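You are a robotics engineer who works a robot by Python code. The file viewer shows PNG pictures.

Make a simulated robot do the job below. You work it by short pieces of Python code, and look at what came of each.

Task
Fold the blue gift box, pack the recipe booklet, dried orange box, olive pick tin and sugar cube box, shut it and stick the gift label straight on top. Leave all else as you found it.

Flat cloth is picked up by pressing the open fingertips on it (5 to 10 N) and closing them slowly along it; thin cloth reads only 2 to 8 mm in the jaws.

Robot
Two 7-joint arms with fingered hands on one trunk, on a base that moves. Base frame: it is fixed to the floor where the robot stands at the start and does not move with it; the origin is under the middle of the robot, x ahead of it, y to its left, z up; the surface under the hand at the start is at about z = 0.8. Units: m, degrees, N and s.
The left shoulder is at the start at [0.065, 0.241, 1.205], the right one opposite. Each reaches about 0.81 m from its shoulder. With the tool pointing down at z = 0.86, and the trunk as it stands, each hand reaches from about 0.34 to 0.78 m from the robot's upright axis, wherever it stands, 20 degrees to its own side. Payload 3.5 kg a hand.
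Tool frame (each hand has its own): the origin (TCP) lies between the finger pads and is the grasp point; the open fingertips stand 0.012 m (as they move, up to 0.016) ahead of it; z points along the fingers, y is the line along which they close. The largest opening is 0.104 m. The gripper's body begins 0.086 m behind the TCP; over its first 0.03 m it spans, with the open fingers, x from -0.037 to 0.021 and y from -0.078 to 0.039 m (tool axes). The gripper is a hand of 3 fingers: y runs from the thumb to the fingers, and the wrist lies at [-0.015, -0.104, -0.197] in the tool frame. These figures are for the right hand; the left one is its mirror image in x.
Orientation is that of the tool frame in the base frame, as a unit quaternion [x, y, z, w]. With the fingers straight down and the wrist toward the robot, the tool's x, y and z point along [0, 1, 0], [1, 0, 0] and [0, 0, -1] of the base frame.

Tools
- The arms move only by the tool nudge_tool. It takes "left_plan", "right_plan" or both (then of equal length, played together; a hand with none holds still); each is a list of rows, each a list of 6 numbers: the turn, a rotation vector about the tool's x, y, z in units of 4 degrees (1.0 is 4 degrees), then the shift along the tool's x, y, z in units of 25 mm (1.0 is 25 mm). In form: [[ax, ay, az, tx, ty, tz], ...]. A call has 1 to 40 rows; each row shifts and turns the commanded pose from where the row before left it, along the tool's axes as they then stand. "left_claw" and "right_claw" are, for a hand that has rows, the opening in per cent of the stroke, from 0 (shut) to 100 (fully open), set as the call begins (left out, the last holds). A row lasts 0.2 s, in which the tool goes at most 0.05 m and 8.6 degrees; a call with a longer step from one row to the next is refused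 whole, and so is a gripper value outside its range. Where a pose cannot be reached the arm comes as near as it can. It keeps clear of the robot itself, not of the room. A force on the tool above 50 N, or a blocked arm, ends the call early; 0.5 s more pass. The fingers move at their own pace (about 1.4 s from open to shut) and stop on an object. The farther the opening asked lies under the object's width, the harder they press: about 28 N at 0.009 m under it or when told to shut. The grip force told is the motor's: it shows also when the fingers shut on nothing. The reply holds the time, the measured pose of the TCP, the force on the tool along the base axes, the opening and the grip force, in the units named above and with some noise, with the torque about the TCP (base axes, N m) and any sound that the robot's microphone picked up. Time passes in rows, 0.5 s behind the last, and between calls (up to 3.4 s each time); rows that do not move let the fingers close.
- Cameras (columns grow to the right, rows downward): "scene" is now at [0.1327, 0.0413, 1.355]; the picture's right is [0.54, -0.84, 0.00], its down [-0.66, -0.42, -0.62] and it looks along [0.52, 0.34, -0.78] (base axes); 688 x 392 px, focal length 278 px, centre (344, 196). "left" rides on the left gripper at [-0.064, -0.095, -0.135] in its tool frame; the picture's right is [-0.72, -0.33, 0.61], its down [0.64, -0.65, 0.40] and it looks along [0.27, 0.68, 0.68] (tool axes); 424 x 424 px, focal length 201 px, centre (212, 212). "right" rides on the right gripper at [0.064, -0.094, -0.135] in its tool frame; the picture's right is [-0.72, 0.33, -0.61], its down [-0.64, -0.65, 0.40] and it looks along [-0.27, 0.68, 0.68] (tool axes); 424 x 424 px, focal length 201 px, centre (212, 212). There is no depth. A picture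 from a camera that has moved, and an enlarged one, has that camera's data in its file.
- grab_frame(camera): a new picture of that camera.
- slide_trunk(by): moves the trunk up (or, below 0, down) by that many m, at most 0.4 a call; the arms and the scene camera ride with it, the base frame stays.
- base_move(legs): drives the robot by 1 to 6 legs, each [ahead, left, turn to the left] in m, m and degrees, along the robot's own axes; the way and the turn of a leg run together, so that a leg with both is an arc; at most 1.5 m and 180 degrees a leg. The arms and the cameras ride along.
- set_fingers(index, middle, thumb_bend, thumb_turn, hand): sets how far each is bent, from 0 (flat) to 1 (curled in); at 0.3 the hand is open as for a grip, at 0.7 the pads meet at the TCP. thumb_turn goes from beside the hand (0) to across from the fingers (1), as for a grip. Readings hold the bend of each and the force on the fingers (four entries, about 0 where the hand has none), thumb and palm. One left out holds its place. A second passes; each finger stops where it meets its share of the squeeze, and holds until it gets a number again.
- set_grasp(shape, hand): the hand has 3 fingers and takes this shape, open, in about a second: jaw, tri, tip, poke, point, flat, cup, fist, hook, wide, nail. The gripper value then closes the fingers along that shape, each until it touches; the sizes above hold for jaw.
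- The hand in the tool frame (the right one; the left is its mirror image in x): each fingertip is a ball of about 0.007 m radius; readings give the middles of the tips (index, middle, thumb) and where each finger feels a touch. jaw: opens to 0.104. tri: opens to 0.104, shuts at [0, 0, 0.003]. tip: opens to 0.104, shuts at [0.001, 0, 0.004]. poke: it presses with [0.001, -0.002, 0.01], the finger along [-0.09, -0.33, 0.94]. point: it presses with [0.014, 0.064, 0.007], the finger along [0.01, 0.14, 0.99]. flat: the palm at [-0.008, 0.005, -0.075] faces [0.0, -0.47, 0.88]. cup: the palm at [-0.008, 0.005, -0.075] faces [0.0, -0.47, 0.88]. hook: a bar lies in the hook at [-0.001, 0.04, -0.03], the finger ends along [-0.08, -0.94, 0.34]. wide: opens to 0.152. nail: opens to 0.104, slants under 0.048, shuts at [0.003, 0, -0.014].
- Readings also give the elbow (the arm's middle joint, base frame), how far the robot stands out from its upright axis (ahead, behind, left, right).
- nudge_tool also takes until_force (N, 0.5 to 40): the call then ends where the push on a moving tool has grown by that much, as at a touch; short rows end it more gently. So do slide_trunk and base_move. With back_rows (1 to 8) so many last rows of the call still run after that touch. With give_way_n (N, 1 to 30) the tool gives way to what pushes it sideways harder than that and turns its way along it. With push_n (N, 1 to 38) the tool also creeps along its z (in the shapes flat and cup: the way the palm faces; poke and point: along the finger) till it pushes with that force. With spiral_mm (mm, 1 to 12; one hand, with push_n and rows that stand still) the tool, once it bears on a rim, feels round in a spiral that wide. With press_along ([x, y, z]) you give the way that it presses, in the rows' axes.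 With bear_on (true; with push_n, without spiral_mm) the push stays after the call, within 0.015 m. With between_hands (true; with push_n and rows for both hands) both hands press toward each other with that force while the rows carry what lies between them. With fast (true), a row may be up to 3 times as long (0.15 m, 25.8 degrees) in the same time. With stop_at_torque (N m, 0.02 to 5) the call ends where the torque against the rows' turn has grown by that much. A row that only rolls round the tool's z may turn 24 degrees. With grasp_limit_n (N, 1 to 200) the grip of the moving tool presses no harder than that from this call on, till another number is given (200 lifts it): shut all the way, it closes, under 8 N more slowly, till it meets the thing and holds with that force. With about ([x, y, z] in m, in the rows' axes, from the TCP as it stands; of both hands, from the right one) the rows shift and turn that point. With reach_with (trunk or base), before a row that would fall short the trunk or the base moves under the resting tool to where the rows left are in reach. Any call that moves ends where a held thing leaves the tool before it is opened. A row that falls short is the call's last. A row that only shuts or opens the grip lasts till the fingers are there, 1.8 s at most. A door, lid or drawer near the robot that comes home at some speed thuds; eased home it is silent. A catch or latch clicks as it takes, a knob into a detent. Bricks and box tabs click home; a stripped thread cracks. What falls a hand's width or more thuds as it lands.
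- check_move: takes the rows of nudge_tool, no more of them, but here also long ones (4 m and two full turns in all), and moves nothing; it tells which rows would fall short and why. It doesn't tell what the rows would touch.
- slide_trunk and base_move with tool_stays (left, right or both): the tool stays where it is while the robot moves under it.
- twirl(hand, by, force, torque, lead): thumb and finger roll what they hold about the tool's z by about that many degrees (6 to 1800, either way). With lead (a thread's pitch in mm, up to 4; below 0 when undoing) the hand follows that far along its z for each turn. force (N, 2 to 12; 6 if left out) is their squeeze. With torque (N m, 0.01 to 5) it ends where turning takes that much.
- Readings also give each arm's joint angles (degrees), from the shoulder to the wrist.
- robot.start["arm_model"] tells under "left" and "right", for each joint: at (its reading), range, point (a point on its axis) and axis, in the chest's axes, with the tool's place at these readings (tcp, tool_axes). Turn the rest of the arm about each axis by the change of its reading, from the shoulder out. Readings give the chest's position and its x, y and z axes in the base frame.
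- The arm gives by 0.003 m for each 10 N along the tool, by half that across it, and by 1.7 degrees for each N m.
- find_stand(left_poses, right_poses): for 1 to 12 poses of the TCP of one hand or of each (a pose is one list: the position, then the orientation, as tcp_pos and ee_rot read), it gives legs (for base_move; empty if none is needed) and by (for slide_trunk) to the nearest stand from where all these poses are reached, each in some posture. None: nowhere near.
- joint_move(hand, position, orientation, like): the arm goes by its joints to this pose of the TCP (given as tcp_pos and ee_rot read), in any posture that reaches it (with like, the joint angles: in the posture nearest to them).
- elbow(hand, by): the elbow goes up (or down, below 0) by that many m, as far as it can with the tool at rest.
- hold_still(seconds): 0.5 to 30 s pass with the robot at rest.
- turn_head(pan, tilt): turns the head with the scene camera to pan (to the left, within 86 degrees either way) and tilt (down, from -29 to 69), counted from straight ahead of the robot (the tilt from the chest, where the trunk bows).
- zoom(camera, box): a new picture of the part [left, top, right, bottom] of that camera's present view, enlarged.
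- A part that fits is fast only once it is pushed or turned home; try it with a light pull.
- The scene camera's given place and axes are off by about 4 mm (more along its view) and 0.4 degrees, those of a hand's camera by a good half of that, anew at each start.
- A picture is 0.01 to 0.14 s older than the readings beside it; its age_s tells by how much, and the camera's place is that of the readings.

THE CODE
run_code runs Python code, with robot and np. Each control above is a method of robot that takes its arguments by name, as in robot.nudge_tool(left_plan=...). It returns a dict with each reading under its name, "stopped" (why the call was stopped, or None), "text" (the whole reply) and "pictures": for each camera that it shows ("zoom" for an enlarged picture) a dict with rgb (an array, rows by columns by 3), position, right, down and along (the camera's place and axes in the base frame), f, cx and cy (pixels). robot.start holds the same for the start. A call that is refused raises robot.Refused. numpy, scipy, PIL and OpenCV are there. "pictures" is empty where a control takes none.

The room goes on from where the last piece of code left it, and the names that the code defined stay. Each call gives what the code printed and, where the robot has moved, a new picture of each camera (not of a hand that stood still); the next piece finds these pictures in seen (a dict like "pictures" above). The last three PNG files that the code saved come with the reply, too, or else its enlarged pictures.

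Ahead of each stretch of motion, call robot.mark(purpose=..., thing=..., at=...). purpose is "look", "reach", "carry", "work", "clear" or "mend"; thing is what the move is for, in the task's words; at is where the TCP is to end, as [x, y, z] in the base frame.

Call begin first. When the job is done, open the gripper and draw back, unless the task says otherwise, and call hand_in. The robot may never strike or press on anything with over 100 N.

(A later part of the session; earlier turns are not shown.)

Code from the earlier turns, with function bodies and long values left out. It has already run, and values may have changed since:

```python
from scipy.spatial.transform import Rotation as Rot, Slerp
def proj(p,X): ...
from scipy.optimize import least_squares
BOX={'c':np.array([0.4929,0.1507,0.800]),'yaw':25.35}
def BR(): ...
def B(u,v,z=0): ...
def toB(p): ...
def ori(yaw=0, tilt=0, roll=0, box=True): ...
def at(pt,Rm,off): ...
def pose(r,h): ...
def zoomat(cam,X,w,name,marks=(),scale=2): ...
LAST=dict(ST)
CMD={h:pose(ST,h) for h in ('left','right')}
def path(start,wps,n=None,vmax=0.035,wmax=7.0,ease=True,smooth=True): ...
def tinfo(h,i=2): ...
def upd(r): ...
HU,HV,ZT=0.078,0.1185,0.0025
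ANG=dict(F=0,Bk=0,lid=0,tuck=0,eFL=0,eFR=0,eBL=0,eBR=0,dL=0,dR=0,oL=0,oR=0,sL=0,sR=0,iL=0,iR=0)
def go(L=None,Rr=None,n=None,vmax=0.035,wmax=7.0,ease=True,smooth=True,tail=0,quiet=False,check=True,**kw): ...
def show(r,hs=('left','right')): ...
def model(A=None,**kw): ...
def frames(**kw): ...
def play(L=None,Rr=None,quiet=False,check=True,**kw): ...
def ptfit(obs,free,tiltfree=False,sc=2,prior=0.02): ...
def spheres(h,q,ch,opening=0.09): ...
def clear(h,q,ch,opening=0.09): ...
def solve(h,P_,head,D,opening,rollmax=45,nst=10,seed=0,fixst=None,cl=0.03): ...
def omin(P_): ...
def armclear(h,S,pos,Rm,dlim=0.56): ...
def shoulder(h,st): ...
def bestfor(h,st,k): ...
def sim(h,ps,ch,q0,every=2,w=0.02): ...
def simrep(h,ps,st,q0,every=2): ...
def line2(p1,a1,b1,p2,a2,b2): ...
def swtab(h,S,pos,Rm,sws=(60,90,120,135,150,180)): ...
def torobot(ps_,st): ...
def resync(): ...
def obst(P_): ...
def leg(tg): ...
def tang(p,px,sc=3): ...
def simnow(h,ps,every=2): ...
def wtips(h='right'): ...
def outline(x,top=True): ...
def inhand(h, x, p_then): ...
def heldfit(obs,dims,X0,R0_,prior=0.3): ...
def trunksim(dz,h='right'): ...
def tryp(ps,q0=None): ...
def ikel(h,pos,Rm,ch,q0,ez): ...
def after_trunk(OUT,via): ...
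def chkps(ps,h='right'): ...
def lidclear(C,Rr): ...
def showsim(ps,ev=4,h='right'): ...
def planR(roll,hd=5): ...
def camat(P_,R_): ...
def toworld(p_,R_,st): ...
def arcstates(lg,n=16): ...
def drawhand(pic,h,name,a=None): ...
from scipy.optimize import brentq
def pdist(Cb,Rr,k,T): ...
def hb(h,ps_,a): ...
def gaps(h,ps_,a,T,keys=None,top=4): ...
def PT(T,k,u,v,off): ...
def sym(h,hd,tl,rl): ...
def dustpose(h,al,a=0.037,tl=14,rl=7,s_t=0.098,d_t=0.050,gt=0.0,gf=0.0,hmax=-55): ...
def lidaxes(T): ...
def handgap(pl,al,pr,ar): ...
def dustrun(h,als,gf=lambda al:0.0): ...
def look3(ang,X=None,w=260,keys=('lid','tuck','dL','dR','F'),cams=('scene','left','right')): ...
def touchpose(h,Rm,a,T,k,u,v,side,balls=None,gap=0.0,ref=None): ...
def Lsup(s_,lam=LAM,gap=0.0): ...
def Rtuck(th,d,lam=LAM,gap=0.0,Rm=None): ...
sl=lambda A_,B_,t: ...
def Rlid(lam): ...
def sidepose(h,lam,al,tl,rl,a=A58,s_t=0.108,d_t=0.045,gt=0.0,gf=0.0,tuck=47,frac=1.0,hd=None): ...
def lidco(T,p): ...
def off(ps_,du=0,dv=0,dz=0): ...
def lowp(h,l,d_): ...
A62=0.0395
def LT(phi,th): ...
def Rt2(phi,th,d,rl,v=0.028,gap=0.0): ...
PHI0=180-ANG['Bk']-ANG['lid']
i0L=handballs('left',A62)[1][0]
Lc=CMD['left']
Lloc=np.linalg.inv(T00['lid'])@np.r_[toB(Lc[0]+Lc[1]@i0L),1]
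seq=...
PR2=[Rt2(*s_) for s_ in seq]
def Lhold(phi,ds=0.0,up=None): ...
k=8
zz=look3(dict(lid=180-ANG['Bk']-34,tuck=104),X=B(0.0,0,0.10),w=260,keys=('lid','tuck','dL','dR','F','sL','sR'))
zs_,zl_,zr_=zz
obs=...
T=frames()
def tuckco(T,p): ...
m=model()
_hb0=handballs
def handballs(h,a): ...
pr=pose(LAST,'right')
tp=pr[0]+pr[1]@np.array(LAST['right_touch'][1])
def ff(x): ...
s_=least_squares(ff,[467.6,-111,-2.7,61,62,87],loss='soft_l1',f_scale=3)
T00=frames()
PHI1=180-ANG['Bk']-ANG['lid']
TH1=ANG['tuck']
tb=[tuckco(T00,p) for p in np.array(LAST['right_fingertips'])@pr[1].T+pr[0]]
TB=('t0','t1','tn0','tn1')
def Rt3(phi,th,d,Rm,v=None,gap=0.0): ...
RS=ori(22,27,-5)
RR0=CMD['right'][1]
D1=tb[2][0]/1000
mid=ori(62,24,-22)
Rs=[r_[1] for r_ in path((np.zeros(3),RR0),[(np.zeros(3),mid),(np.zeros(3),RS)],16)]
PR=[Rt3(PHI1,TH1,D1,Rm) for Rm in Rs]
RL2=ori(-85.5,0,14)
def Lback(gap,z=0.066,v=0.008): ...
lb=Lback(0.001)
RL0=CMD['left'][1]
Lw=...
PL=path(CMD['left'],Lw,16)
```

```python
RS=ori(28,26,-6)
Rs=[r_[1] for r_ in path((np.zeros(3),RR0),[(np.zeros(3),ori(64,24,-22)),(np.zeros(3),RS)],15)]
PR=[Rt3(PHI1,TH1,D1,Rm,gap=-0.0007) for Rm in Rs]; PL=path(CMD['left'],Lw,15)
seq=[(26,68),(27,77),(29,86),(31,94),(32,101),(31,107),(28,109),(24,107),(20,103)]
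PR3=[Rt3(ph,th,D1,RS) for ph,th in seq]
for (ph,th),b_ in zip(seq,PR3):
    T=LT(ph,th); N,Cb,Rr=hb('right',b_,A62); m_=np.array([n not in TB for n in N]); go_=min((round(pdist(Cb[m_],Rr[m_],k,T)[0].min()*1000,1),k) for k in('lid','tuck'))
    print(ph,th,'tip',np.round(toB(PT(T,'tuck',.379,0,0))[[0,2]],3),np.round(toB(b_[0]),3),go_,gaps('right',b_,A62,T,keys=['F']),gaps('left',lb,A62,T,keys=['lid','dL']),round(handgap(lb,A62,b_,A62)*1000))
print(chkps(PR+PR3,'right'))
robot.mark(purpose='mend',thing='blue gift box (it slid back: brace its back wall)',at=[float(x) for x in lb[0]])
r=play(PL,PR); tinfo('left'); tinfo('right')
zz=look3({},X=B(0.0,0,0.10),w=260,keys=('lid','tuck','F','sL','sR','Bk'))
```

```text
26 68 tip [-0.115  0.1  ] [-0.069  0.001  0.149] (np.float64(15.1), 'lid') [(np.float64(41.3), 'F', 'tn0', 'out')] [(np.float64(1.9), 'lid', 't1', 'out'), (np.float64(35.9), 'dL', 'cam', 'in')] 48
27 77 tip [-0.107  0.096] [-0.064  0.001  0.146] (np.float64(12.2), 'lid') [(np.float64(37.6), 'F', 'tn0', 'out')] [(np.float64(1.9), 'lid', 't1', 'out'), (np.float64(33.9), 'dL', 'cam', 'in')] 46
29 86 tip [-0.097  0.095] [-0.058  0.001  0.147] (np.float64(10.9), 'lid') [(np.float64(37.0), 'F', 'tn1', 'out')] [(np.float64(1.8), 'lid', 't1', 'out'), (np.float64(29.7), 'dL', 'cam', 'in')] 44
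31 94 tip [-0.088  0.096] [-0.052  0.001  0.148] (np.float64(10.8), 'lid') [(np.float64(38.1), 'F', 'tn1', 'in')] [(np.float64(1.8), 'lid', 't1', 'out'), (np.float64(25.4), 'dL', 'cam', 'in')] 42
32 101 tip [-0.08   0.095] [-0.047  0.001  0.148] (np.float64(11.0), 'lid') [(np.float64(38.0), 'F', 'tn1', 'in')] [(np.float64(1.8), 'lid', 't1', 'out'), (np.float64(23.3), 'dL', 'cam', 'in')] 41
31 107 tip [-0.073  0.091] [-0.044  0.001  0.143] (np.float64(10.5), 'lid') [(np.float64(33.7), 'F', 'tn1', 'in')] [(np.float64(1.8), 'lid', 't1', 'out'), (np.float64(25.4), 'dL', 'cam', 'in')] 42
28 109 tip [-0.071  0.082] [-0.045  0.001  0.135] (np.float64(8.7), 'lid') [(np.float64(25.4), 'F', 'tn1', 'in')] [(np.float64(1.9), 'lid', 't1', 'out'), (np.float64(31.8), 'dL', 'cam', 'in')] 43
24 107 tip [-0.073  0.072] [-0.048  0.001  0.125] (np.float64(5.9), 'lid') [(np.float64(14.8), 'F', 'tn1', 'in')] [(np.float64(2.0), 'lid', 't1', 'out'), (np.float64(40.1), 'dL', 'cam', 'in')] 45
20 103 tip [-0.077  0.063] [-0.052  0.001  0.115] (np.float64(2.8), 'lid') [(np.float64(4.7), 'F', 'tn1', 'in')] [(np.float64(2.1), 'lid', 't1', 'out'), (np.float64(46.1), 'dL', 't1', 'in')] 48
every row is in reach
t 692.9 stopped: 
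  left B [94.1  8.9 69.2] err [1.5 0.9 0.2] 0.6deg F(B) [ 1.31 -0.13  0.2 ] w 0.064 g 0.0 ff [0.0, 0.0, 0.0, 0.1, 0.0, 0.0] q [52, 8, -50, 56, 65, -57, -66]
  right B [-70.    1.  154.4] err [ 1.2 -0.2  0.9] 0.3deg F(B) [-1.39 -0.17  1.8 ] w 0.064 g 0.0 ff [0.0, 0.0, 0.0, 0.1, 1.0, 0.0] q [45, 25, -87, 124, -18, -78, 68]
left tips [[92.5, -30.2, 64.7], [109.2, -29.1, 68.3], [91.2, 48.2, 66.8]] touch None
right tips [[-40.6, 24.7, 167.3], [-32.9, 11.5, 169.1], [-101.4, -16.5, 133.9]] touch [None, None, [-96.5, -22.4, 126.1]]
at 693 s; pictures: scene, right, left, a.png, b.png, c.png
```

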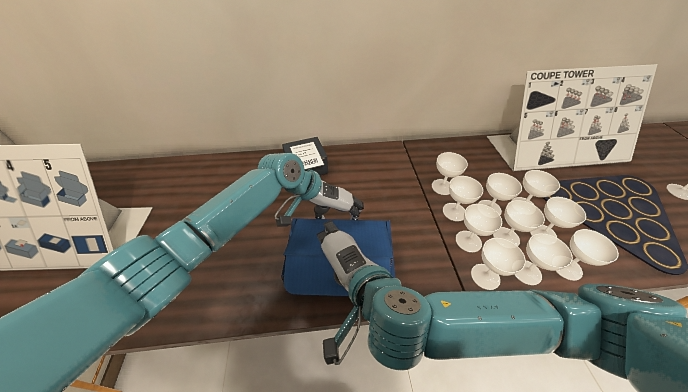

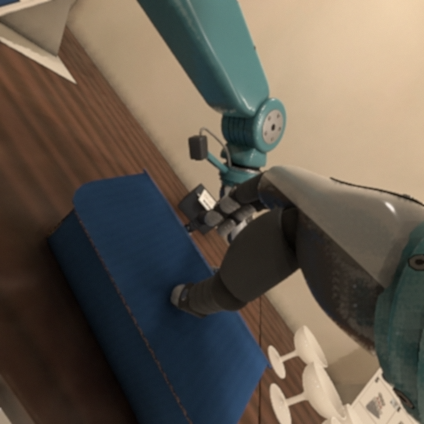

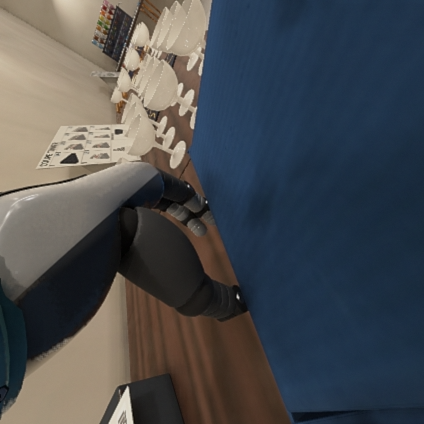

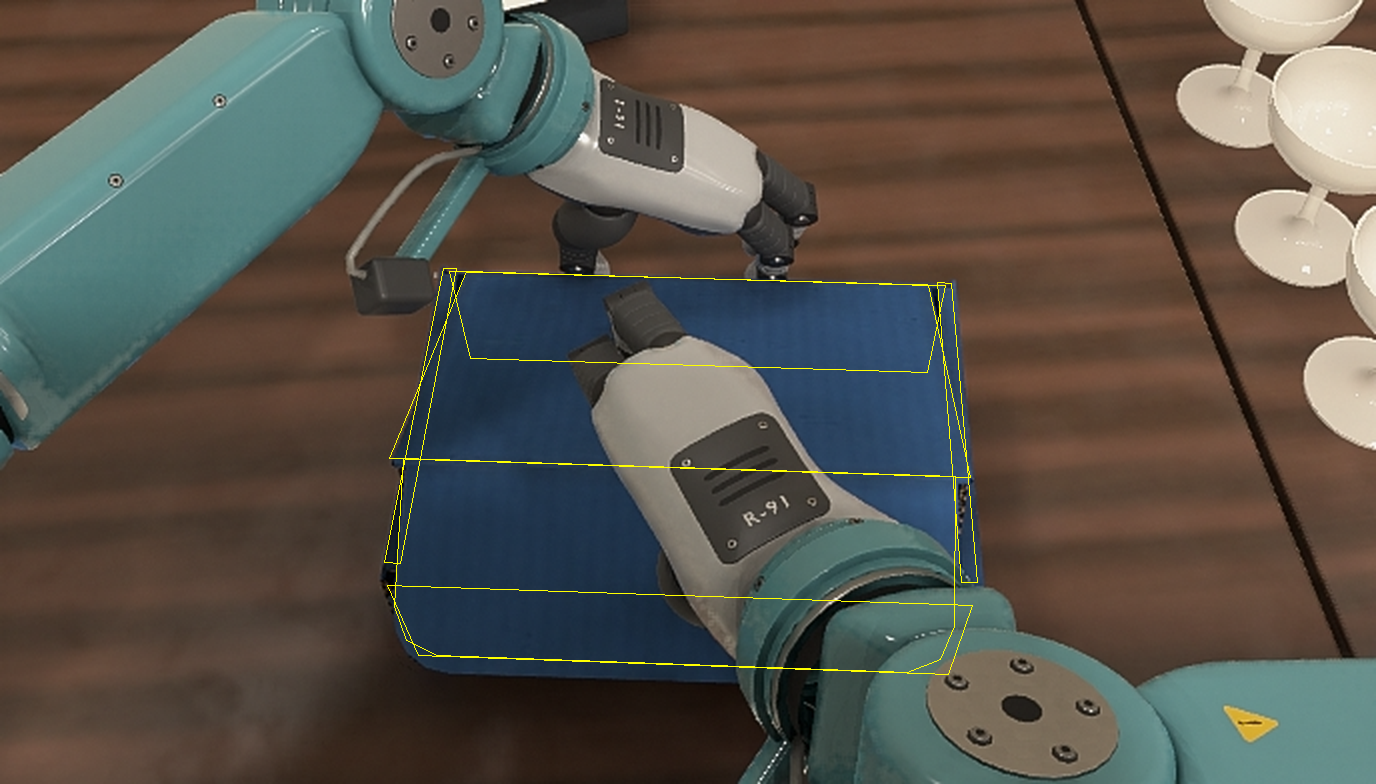

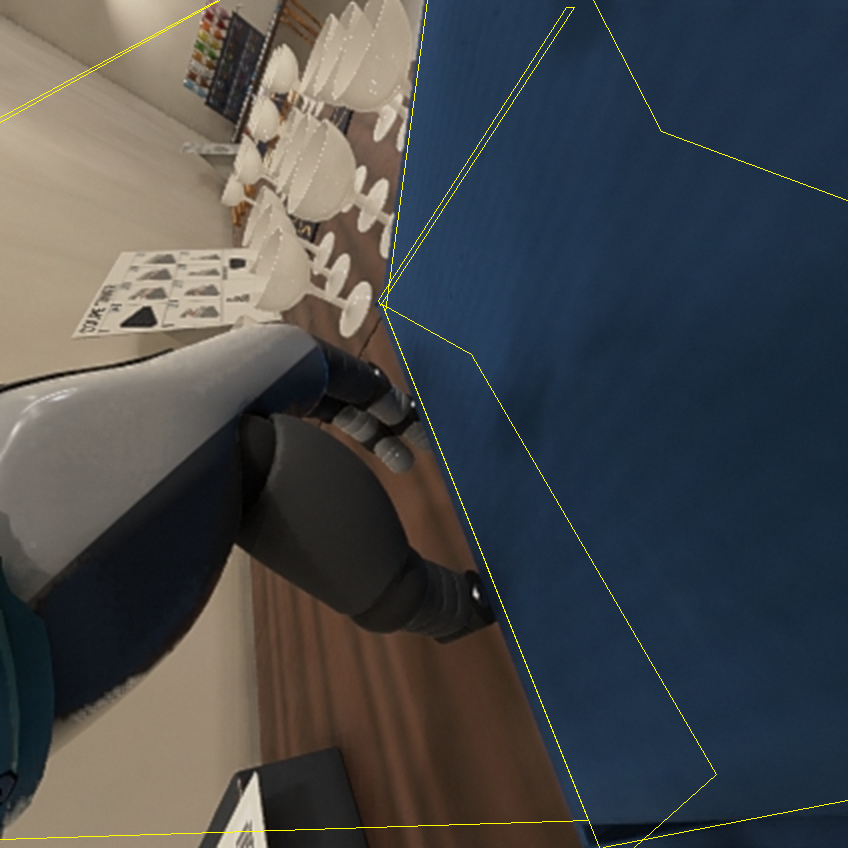

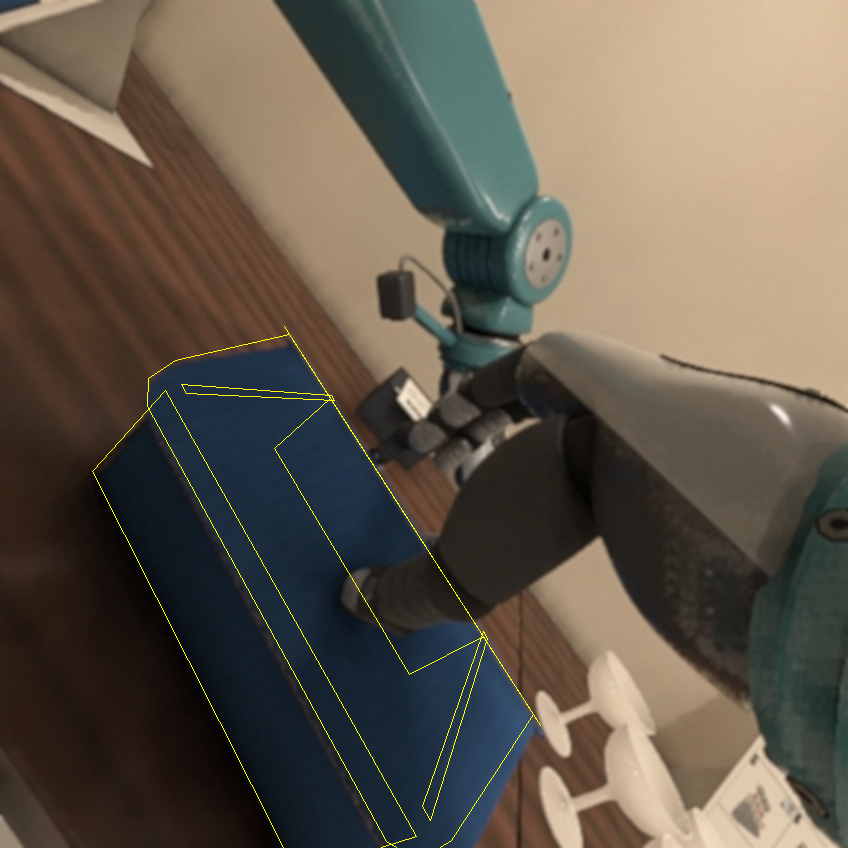

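```python
seq=[(25.7,64),(26.3,71),(27.5,79),(29,86),(30.5,93),(32,100),(32,105)]
dus=[0.0005,0.0015,0.0025,0.003,0.003,0.003,0.003]
PR=[off(Rt3(ph,th,D1,RS,gap=-0.0007),du) for (ph,th),du in zip(seq,dus)]
robot.mark(purpose='work',thing='tuck flap and lid of the blue gift box (tuck in and shut)',at=[float(x) for x in PR3[-1][0]])
r=play(None,PR); show(r,['left']); tinfo('left'); tinfo('right')
zz=look3(dict(lid=180-ANG['Bk']-32,tuck=105),X=B(0.0,0,0.10),w=260,keys=('lid','tuck','F','sL','sR'))
```

```text
t 694.8 stopped: 
  right B [-42.4   1.1 148.3] err [-1.2 -0.1  1.9] 0.4deg F(B) [-5.1  -0.16  3.  ] w 0.0635 g 0.1 ff [0.0, 0.1, 0.0, 0.0, 5.9, 0.1] q [47, 25, -86, 119, -14, -73, 68]
t 694.8 stopped: 
  left B [94.6  8.7 70.3] err [2.  0.7 1.3] 0.7deg F(B) [3.5  0.08 0.1 ] w 0.0639 g 0.1 ff [2.6, 0.1, 0.0, 0.0, 1.0, 0.0] q [52, 8, -50, 56, 65, -57, -66]
left tips [[94.3, -29.7, 65.7], [109.7, -29.3, 69.5], [92.2, 48.7, 67.1]] touch [[82.6, -36.6, 81.1], None, [81.2, 52.5, 81.3]]
right tips [[-12.9, 24.9, 161.0], [-5.2, 11.7, 162.8], [-74.2, -16.4, 128.7]] touch [None, None, [-69.9, -23.1, 119.6]]
at 695 s; pictures: scene, right, a.png, b.png, c.png
```

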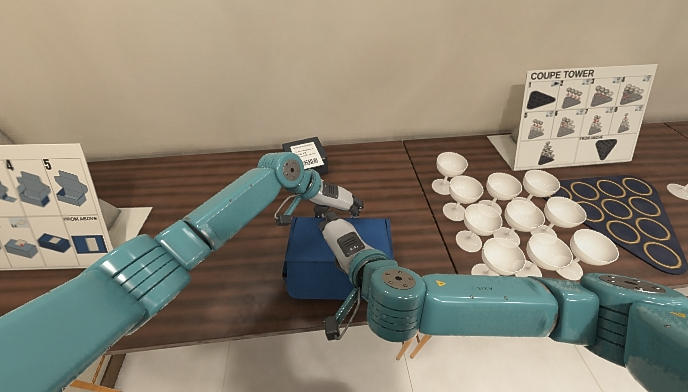

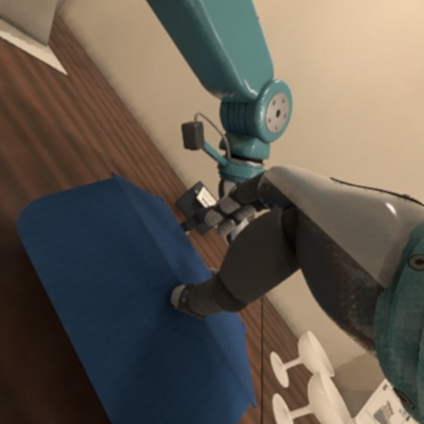

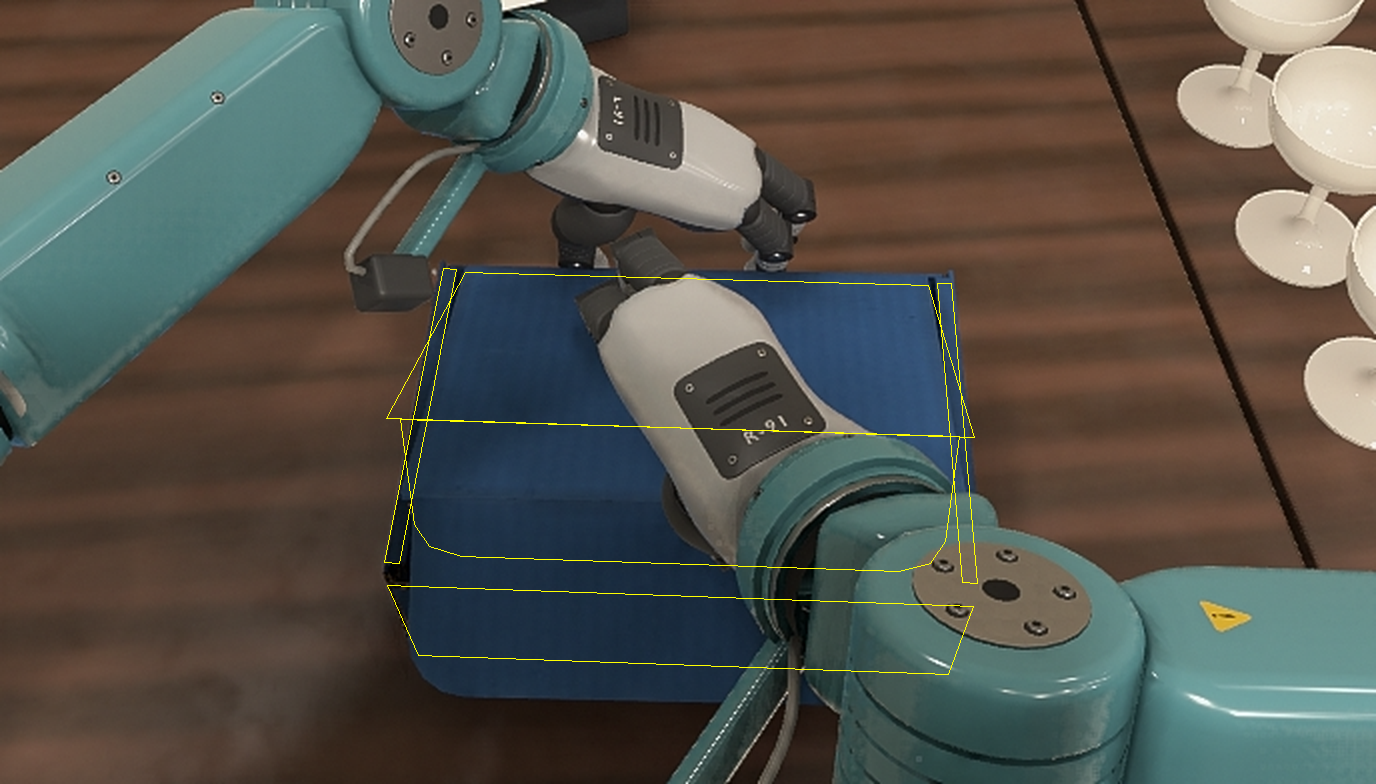

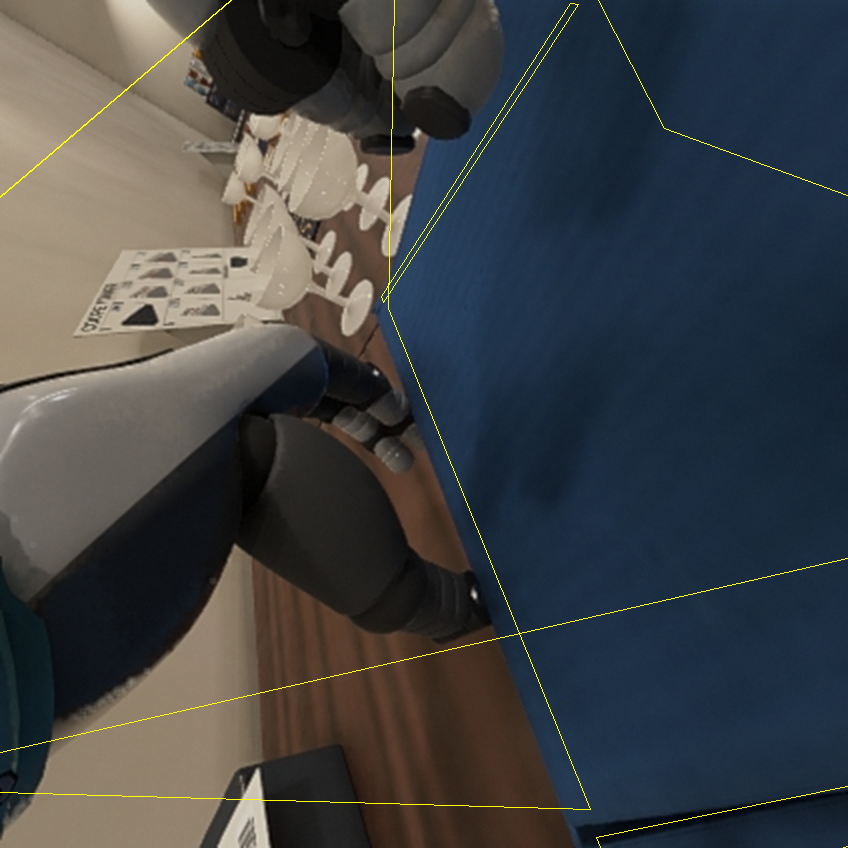

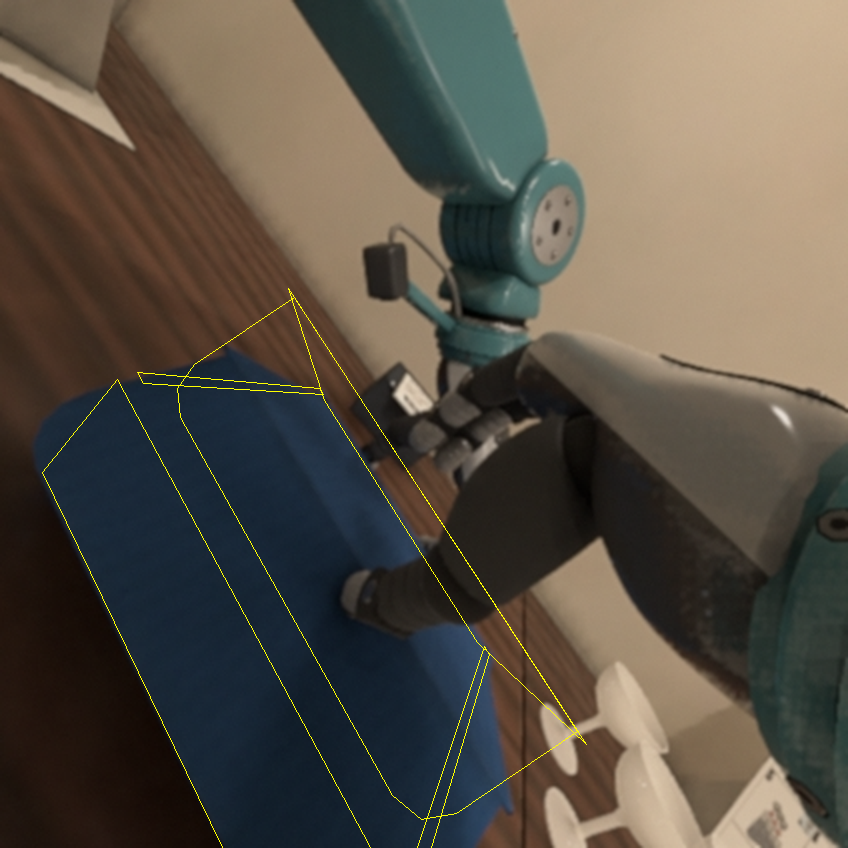

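```python
print(LAST['right_bend'] if 'right_bend' in LAST else [k for k in LAST if 'right' in k])
robot.mark(purpose='mend',thing='tuck flap of the blue gift box (thumb pad near its tip)',at=[float(x) for x in CMD['right'][0]])
r=upd(robot.set_fingers(hand='right',thumb_bend=0.13,index=0.6,middle=0.6)); show(r); tinfo('left'); tinfo('right')
print(LAST['right_fingertips'],LAST.get('right_touch'),[ (k,v) for k,v in r.items() if 'bend' in k])
zz=look3(dict(lid=180-ANG['Bk']-28,tuck=48),X=B(0.0,0,0.10),w=260,keys=('lid','tuck','F','sL','sR'))
```

```text
[0.45, 0.45, 0.47, 0.99]
t 696.1 stopped: 
  left B [93.5  9.2 69.5] err [0.9 1.2 0.5] 0.6deg Fmean(B) [ 2.53 -0.21  0.8 ] w 0.0659 g 0.1 ff [1.4, 0.1, 0.0, 0.0, 0.5, 0.0] q [52, 8, -50, 56, 65, -57, -66]
  right B [-41.6   2.1 149.2] err [-0.4  1.   2.8] 0.2deg Fmean(B) [-1.26  0.08  1.51] w 0.0769 g 0.1 ff [0.1, 0.1, 0.1, 0.0, 0.2, 0.0] q [47, 25, -86, 119, -15, -72, 68]
left tips [[92.7, -30.9, 63.7], [108.5, -28.9, 68.6], [89.6, 49.6, 65.8]] touch [[80.6, -36.1, 80.2], None, None]
right tips [[-26.9, 16.8, 153.2], [-18.0, 2.5, 155.3], [-93.5, -36.2, 122.3]] touch [None, None, [-91.2, -36.0, 115.3]]
[[0.0056, 0.0199, 0.0046], [-0.0113, 0.0211, 0.0048], [-0.0067, -0.0695, -0.003]] [None, None, [-0.0068, -0.0707, 0.0043]] [('left_bend', [0.44, 0.45, 0.45, 0.99]), ('right_bend', [0.6, 0.6, 0.19, 1.0])]
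at 696 s; pictures: scene, right, a.png, b.png, c.png
```

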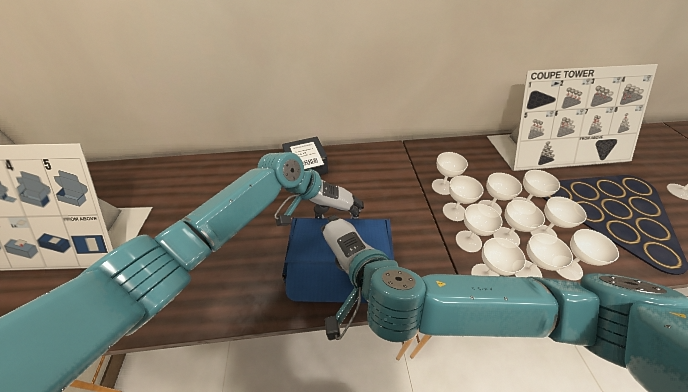

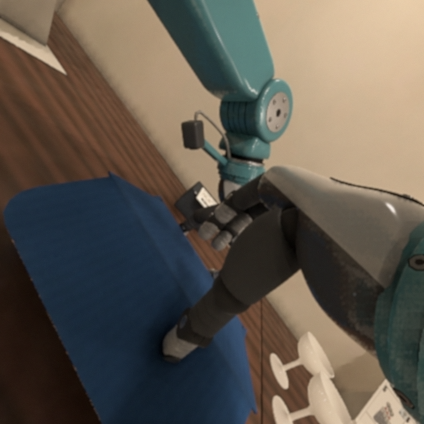

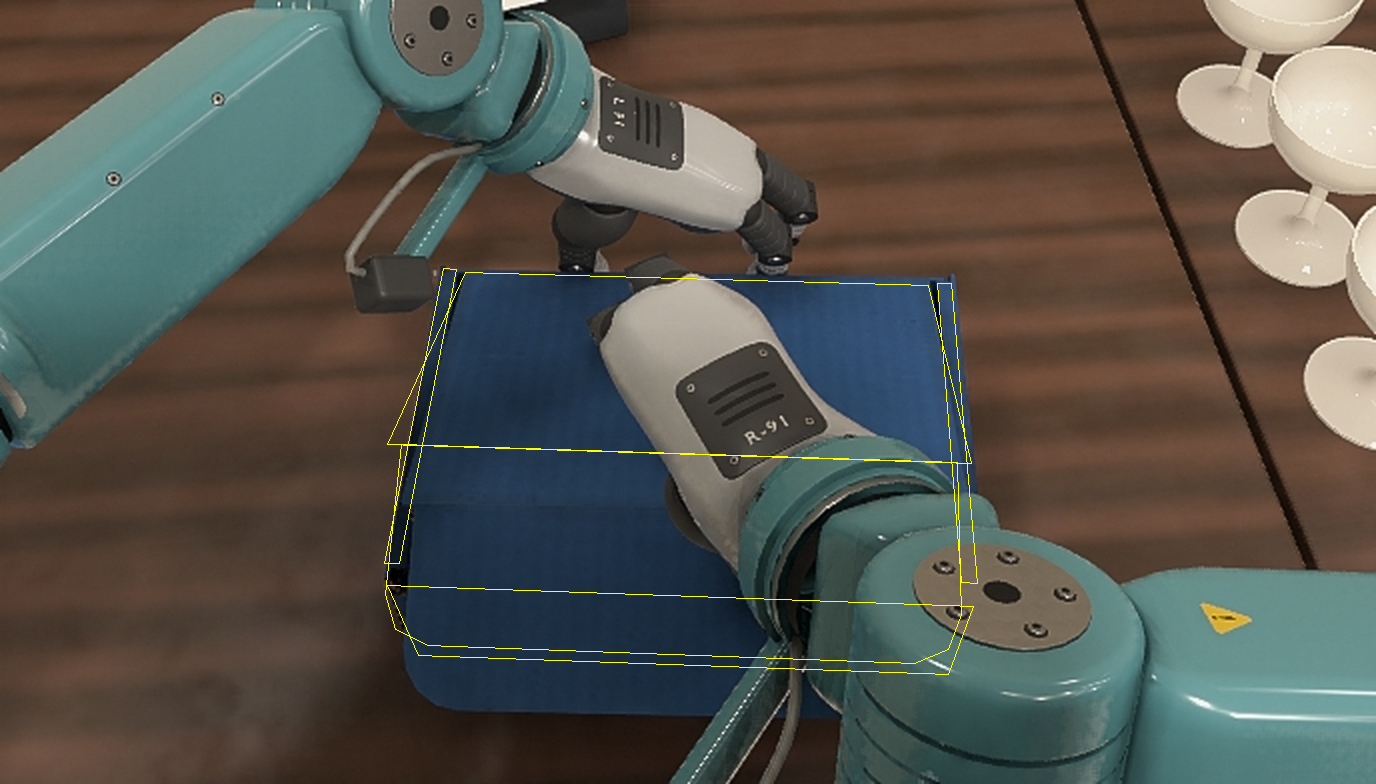

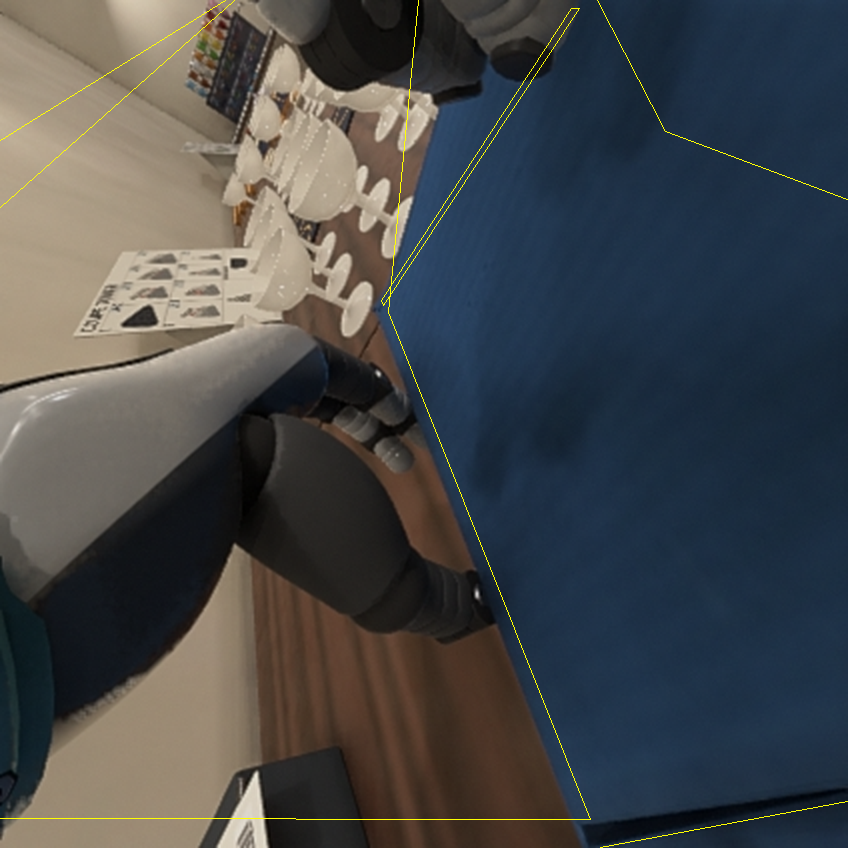

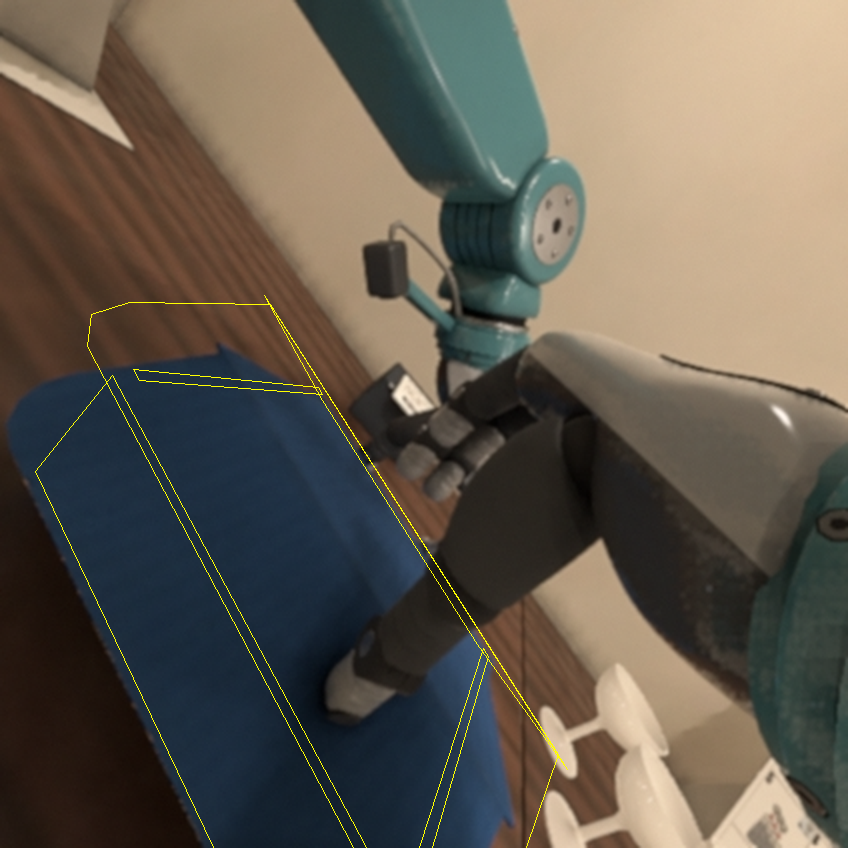

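```python
zs_,zl_,zr_=zz
obs=[(zs_,'lid',.156,-.1083,0.0015,(933,278)),(zs_,'lid',.156,.1083,0.0015,(464,269)),(zs_,'lid',.3085,.1083,0.0015,(403,503)),(zs_,'tuck',.379,.086,0.0015,(450,711)),(zs_,'F',-.156,.1164,0,(390,590)),(zl_,'lid',.156,.1083,0.0015,(584,822))]
def fitstate(obs,tp=None,x0=None):
    def ff(x):
        BOX['c'][0]=x[0]/1000; BOX['c'][1]=x[1]/1000; BOX['yaw']=x[2]; ANG['lid']=x[3]; ANG['tuck']=x[4]; T=frames(); out=[]
        for p,pan,u,v,o,px in obs: out+=list(proj(p,PT(T,pan,u,v,o))*2-np.array(px))
        if tp is not None: L=np.linalg.inv(T['tuck'])@np.r_[toB(tp),1]; out.append(((ZT-L[2])*1000-1.3)*3)
        return out
    s_=least_squares(ff,x0 or [BOX['c'][0]*1000,BOX['c'][1]*1000,BOX['yaw'],ANG['lid'],ANG['tuck']],loss='soft_l1',f_scale=3); ff(s_.x); print(np.round(s_.x,1),np.round(s_.fun),'phi',round(180-ANG['Bk']-ANG['lid'],1))
pr=pose(LAST,'right'); tp=pr[0]+pr[1]@np.array(LAST['right_touch'][2])
fitstate(obs,tp,[468,-111,-2,72,40]); T00=frames(); print(tuckco(T00,tp))
psi=np.radians(ANG['tuck']-(180-ANG['Bk']-ANG['lid']))
tdir=np.array([-np.cos(psi),0,-np.sin(psi)]); ndir=np.array([-np.sin(psi),0,np.cos(psi)])
w1=off(CMD['right'],*(0.009*ndir+0.003*tdir+[0,0.002,0])); w2=off(CMD['right'],*(0.008*ndir+0.022*tdir+[0,0.022,0]))
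r=go(None,[w1,w2],n=6); show(r,['left']); tinfo('right'); print(LAST['right_fingertips'],LAST['right_bend'])
zz=look3({},X=B(0.0,0,0.10),w=260,keys=('lid','tuck','F','sL','sR'))
```

```text
[ 468.8 -113.3   -1.9   70.7   43.1] [-4. -1.  2.  1. -2.  3. -3. -4.  5. -3.  2. -2.  0.] phi 16.8
[ 24.  -32.7   1.5]
t 697.7 stopped: 
  right B [-66.1  25.  144.5] err [ 0.1 -0.6  0.6] 0.3deg F(B) [-0.5   0.08  2.1 ] w 0.0762 g 0.7 ff [0.1, 0.0, 0.1, 0.1, 1.0, 0.0] q [45, 21, -88, 119, -18, -76, 68]
t 697.7 stopped: 
  left B [91.9  9.2 69.3] err [0.9 1.3 0.3] 0.6deg F(B) [0.58 0.72 0.9 ] w 0.0653 g 0.0 ff [0.8, 0.0, 0.0, 0.1, 0.1, 0.0] q [52, 8, -50, 56, 65, -57, -66]
right tips [[-51.0, 39.4, 148.4], [-43.3, 23.7, 151.0], [-118.7, -12.4, 117.8]] touch [None, None, [-115.2, -13.1, 111.6]]
[[0.0056, 0.0199, 0.0046], [-0.0121, 0.02, 0.0039], [-0.0067, -0.0695, -0.003]] [0.6, 0.6, 0.18, 1.0]
at 698 s; pictures: scene, right, a.png, b.png, c.png
```

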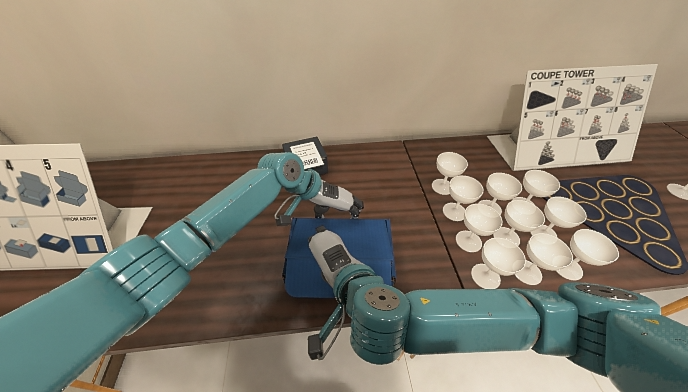

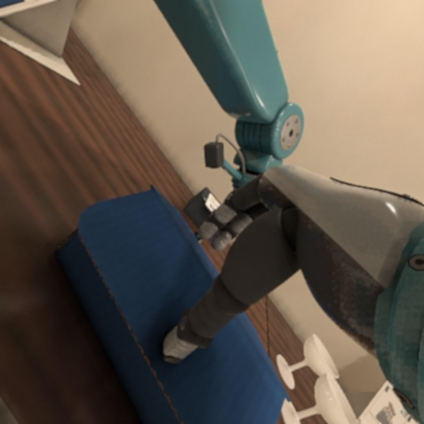

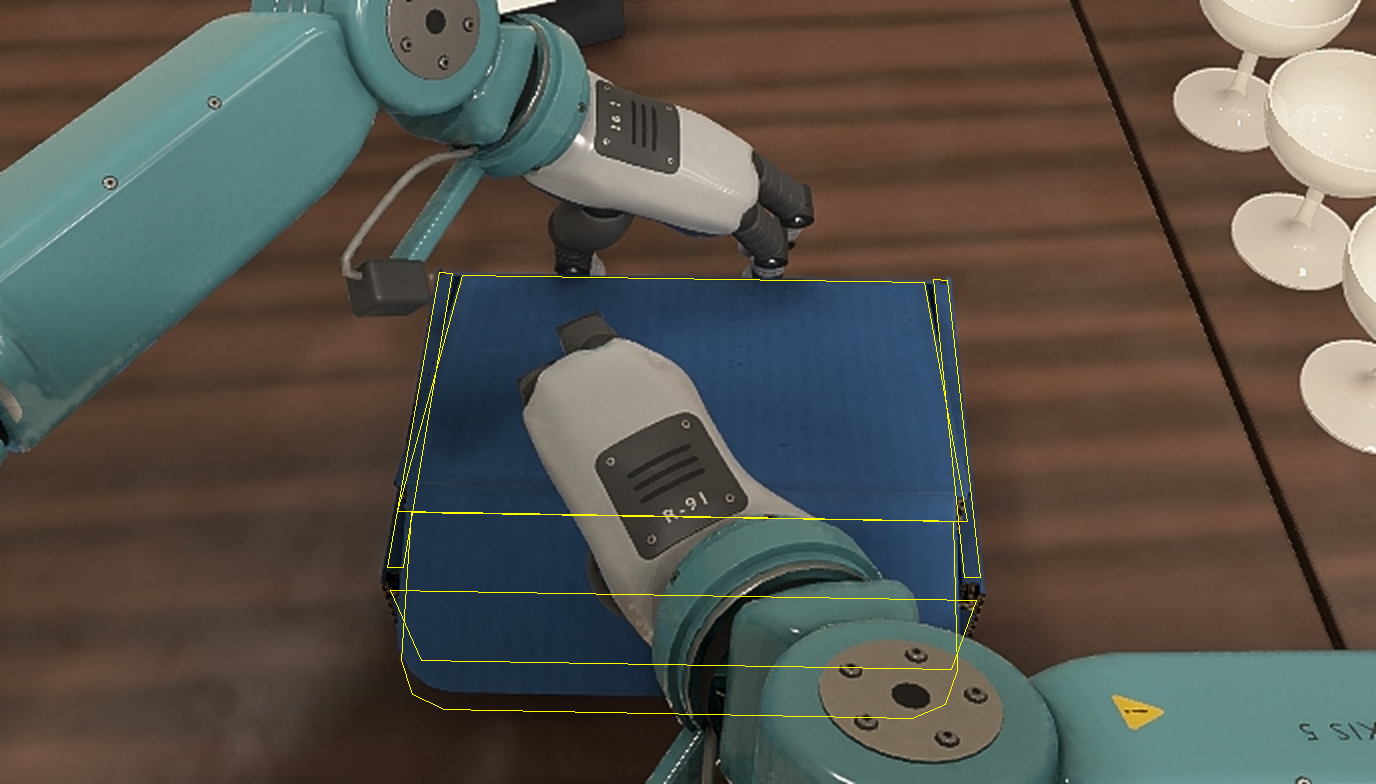

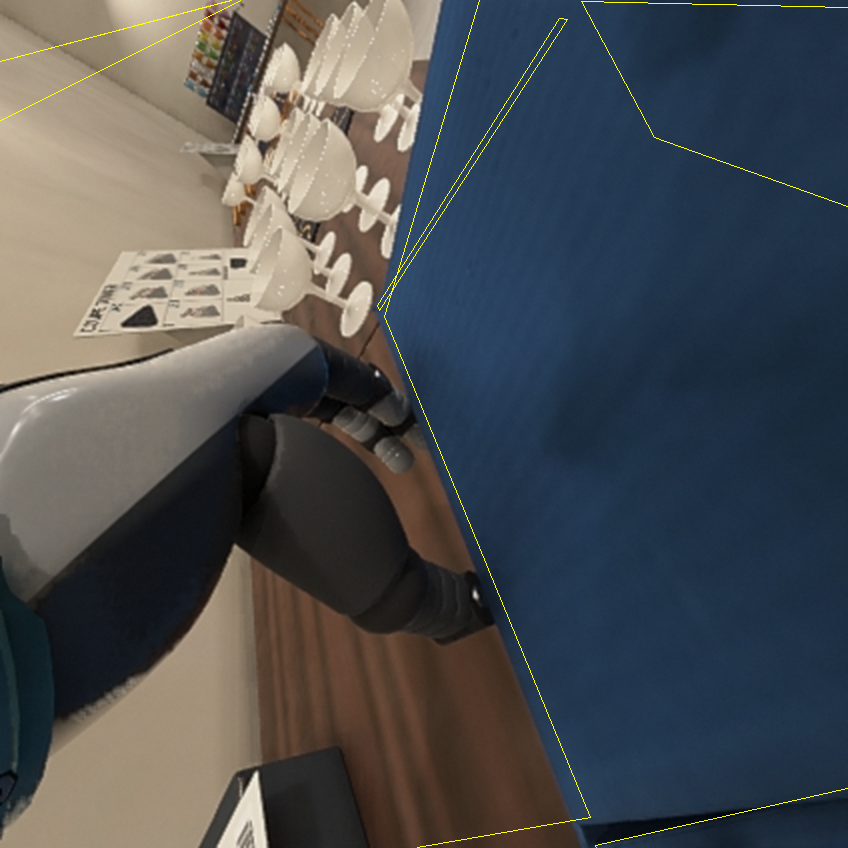

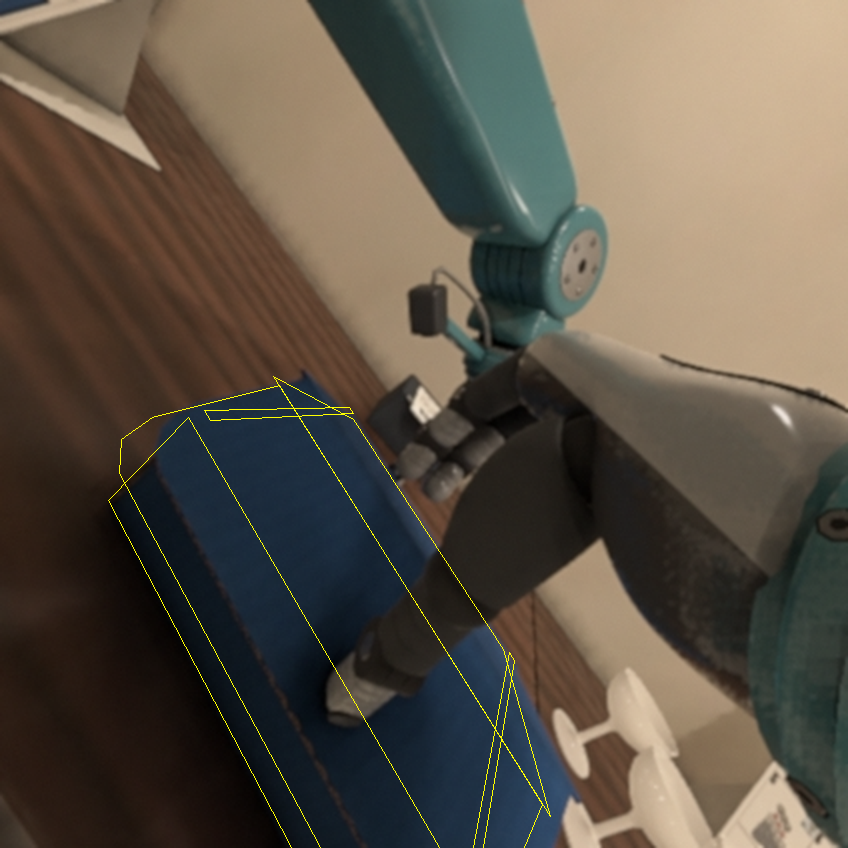

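```python
zs_,zl_,zr_=zz
obs=[(zs_,'lid',.156,-.1083,0.0015,(929,280)),(zs_,'lid',.156,.1083,0.0015,(461,274)),(zs_,'lid',.3085,.1083,0.0015,(394,483)),(zs_,'tuck',.379,.086,0.0015,(445,692)),(zs_,'F',-.156,.1164,0,(388,590)),(zs_,'F',-.156,-.1164,0,(978,600)),(zl_,'lid',.156,.1083,0.0015,(583,824))]
pr=pose(LAST,'right'); tp=pr[0]+pr[1]@np.array(LAST['right_touch'][2])
fitstate(obs,tp,[468,-113,-1.9,65,52]); T00=frames(); print(tuckco(T00,tp))
_hb1=handballs; CUST={'right':True}
def handballs(h,a):
    if not CUST.get(h): return _hb1(h,a)
    N,C,Rr=_hb1(h,0.020); C=C.copy(); Rr=Rr.copy(); t=np.array([-.0067,-.0695,-.003]); ax=np.array([.08,.40,-.91])
    for n,c,r_ in(('t0',t,.0072),('t1',t+.018*ax,.009),('t2',t+.033*ax,.009),('t3',(-.002,-.050,-.046),.0115),('t4',(0,-.040,-.072),.019),('tn0',t+[-.003,-.005,.006],.0012),('tn1',t+[.003,-.005,.006],.0012)):
        C[N.index(n)]=c; Rr[N.index(n)]=r_
    return N,C,Rr
t0R=handballs('right',0)[1][10]; tb=tuckco(T00,CMD['right'][0]+CMD['right'][1]@t0R); print('ball',tb)
PH2=180-ANG['Bk']-ANG['lid']; TH2=ANG['tuck']; RS=CMD['right'][1]
def pitch(Rm,deg): return BR()@Rot.from_euler('y',-deg,degrees=True).as_matrix()@BR().T@Rm
def Rt4(phi,th,dp,gap=-0.0012):
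    d=tb[0]/1000-0.0072*np.radians((th-phi)-(TH2-PH2)-dp)
    return at(PT(LT(phi,th),'tuck',.3085+d,tb[1]/1000,0.0087+gap),pitch(RS,dp),t0R)
seq=[(PH2,58,0),(PH2,65,0),(PH2+0.5,72,1),(PH2+2,80,3),(27,88,5),(30,96,7),(32,103,9),(32,108,10),(30,110,10),(27,109,9),(25,107,8)]
PR4=[Rt4(*s_) for s_ in seq]
for s_,b_ in zip(seq,PR4):
    T=LT(*s_[:2]); N,Cb,Rr=hb('right',b_,0); m_=np.array([n not in('t0',) for n in N]); go_=[(round(pdist(Cb[m_],Rr[m_],k,T)[0].min()*1000,1),k,np.array(N)[m_][pdist(Cb[m_],Rr[m_],k,T)[0].argmin()]) for k in('lid','tuck','F')]
    fi=np.array([n[0] in 'im' for n in N]); gf=pdist(Cb[fi],Rr[fi],'lid',T)[0].min()
    print(np.round(s_),'tip',np.round(toB(PT(T,'tuck',.379,0,0))[[0,2]],3),np.round(Cb[10],3),[(float(a),b,str(c)) for a,b,c in go_],'fing',round(gf*1000,1),round(handgap(CMD['left'],A62,b_,0)*1000))
print(chkps(PR4,'right'))
```

```text
[ 469.1 -113.1   -1.8   66.5   48.7] [-5. -1.  1. -1.  0.  3. -3. -4.  3. -0. -2. -1.  2. -3.  0.] phi 21.0
[ 53.3 -13.2   1.4]
ball [ 53.8 -11.9   7.7]
[21. 58.  0.] tip [-0.124  0.093] [-0.114 -0.012  0.109] [(4.3, 'lid', 'i0'), (-1.0, 'tuck', 'tn0'), (36.3, 'F', 'tn0')] fing 4.3 37
[21. 65.  0.] tip [-0.118  0.086] [-0.11  -0.012  0.105] [(1.2, 'lid', 'i0'), (-0.4, 'tuck', 'tn0'), (30.2, 'F', 'tn0')] fing 1.2 35
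[22. 72.  1.] tip [-0.112  0.082] [-0.106 -0.012  0.102] [(0.0, 'lid', 'i0'), (0.1, 'tuck', 'tn0'), (24.6, 'F', 'tn0')] fing 0.0 33
[23. 80.  3.] tip [-0.104  0.081] [-0.1   -0.012  0.102] [(0.8, 'lid', 'i0'), (0.5, 'tuck', 'tn0'), (19.8, 'F', 'tn0')] fing 0.8 31
[27 88  5] tip [-0.095  0.088] [-0.092 -0.012  0.109] [(3.8, 'lid', 'i0'), (0.7, 'tuck', 'tn0'), (22.0, 'F', 'tn0')] fing 3.8 29
[30 96  7] tip [-0.086  0.092] [-0.085 -0.012  0.114] [(6.7, 'lid', 'i0'), (1.0, 'tuck', 'tn0'), (24.7, 'F', 'tn1')] fing 6.7 28
[ 32 103   9] tip [-0.078  0.095] [-0.078 -0.012  0.117] [(9.4, 'lid', 'i0'), (1.4, 'tuck', 'tn0'), (27.1, 'F', 'tn1')] fing 9.4 26
[ 32 108  10] tip [-0.072  0.093] [-0.074 -0.012  0.116] [(10.9, 'lid', 'i0'), (1.8, 'tuck', 'tn0'), (26.3, 'F', 'tn1')] fing 10.9 26
[ 30 110  10] tip [-0.07   0.087] [-0.073 -0.012  0.11 ] [(10.7, 'lid', 'i0'), (2.3, 'tuck', 'tn0'), (21.3, 'F', 'tn1')] fing 10.7 25
[ 27 109   9] tip [-0.071  0.08 ] [-0.075 -0.012  0.103] [(8.5, 'lid', 'i0'), (2.6, 'tuck', 'tn0'), (13.8, 'F', 'tn1')] fing 8.5 25
[ 25 107   8] tip [-0.073  0.075] [-0.078 -0.012  0.098] [(6.4, 'lid', 'i0'), (2.8, 'tuck', 'tn0'), (8.7, 'F', 'tn1')] fing 6.4 26
every row is in reach
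at 698 s; pictures: scene
```

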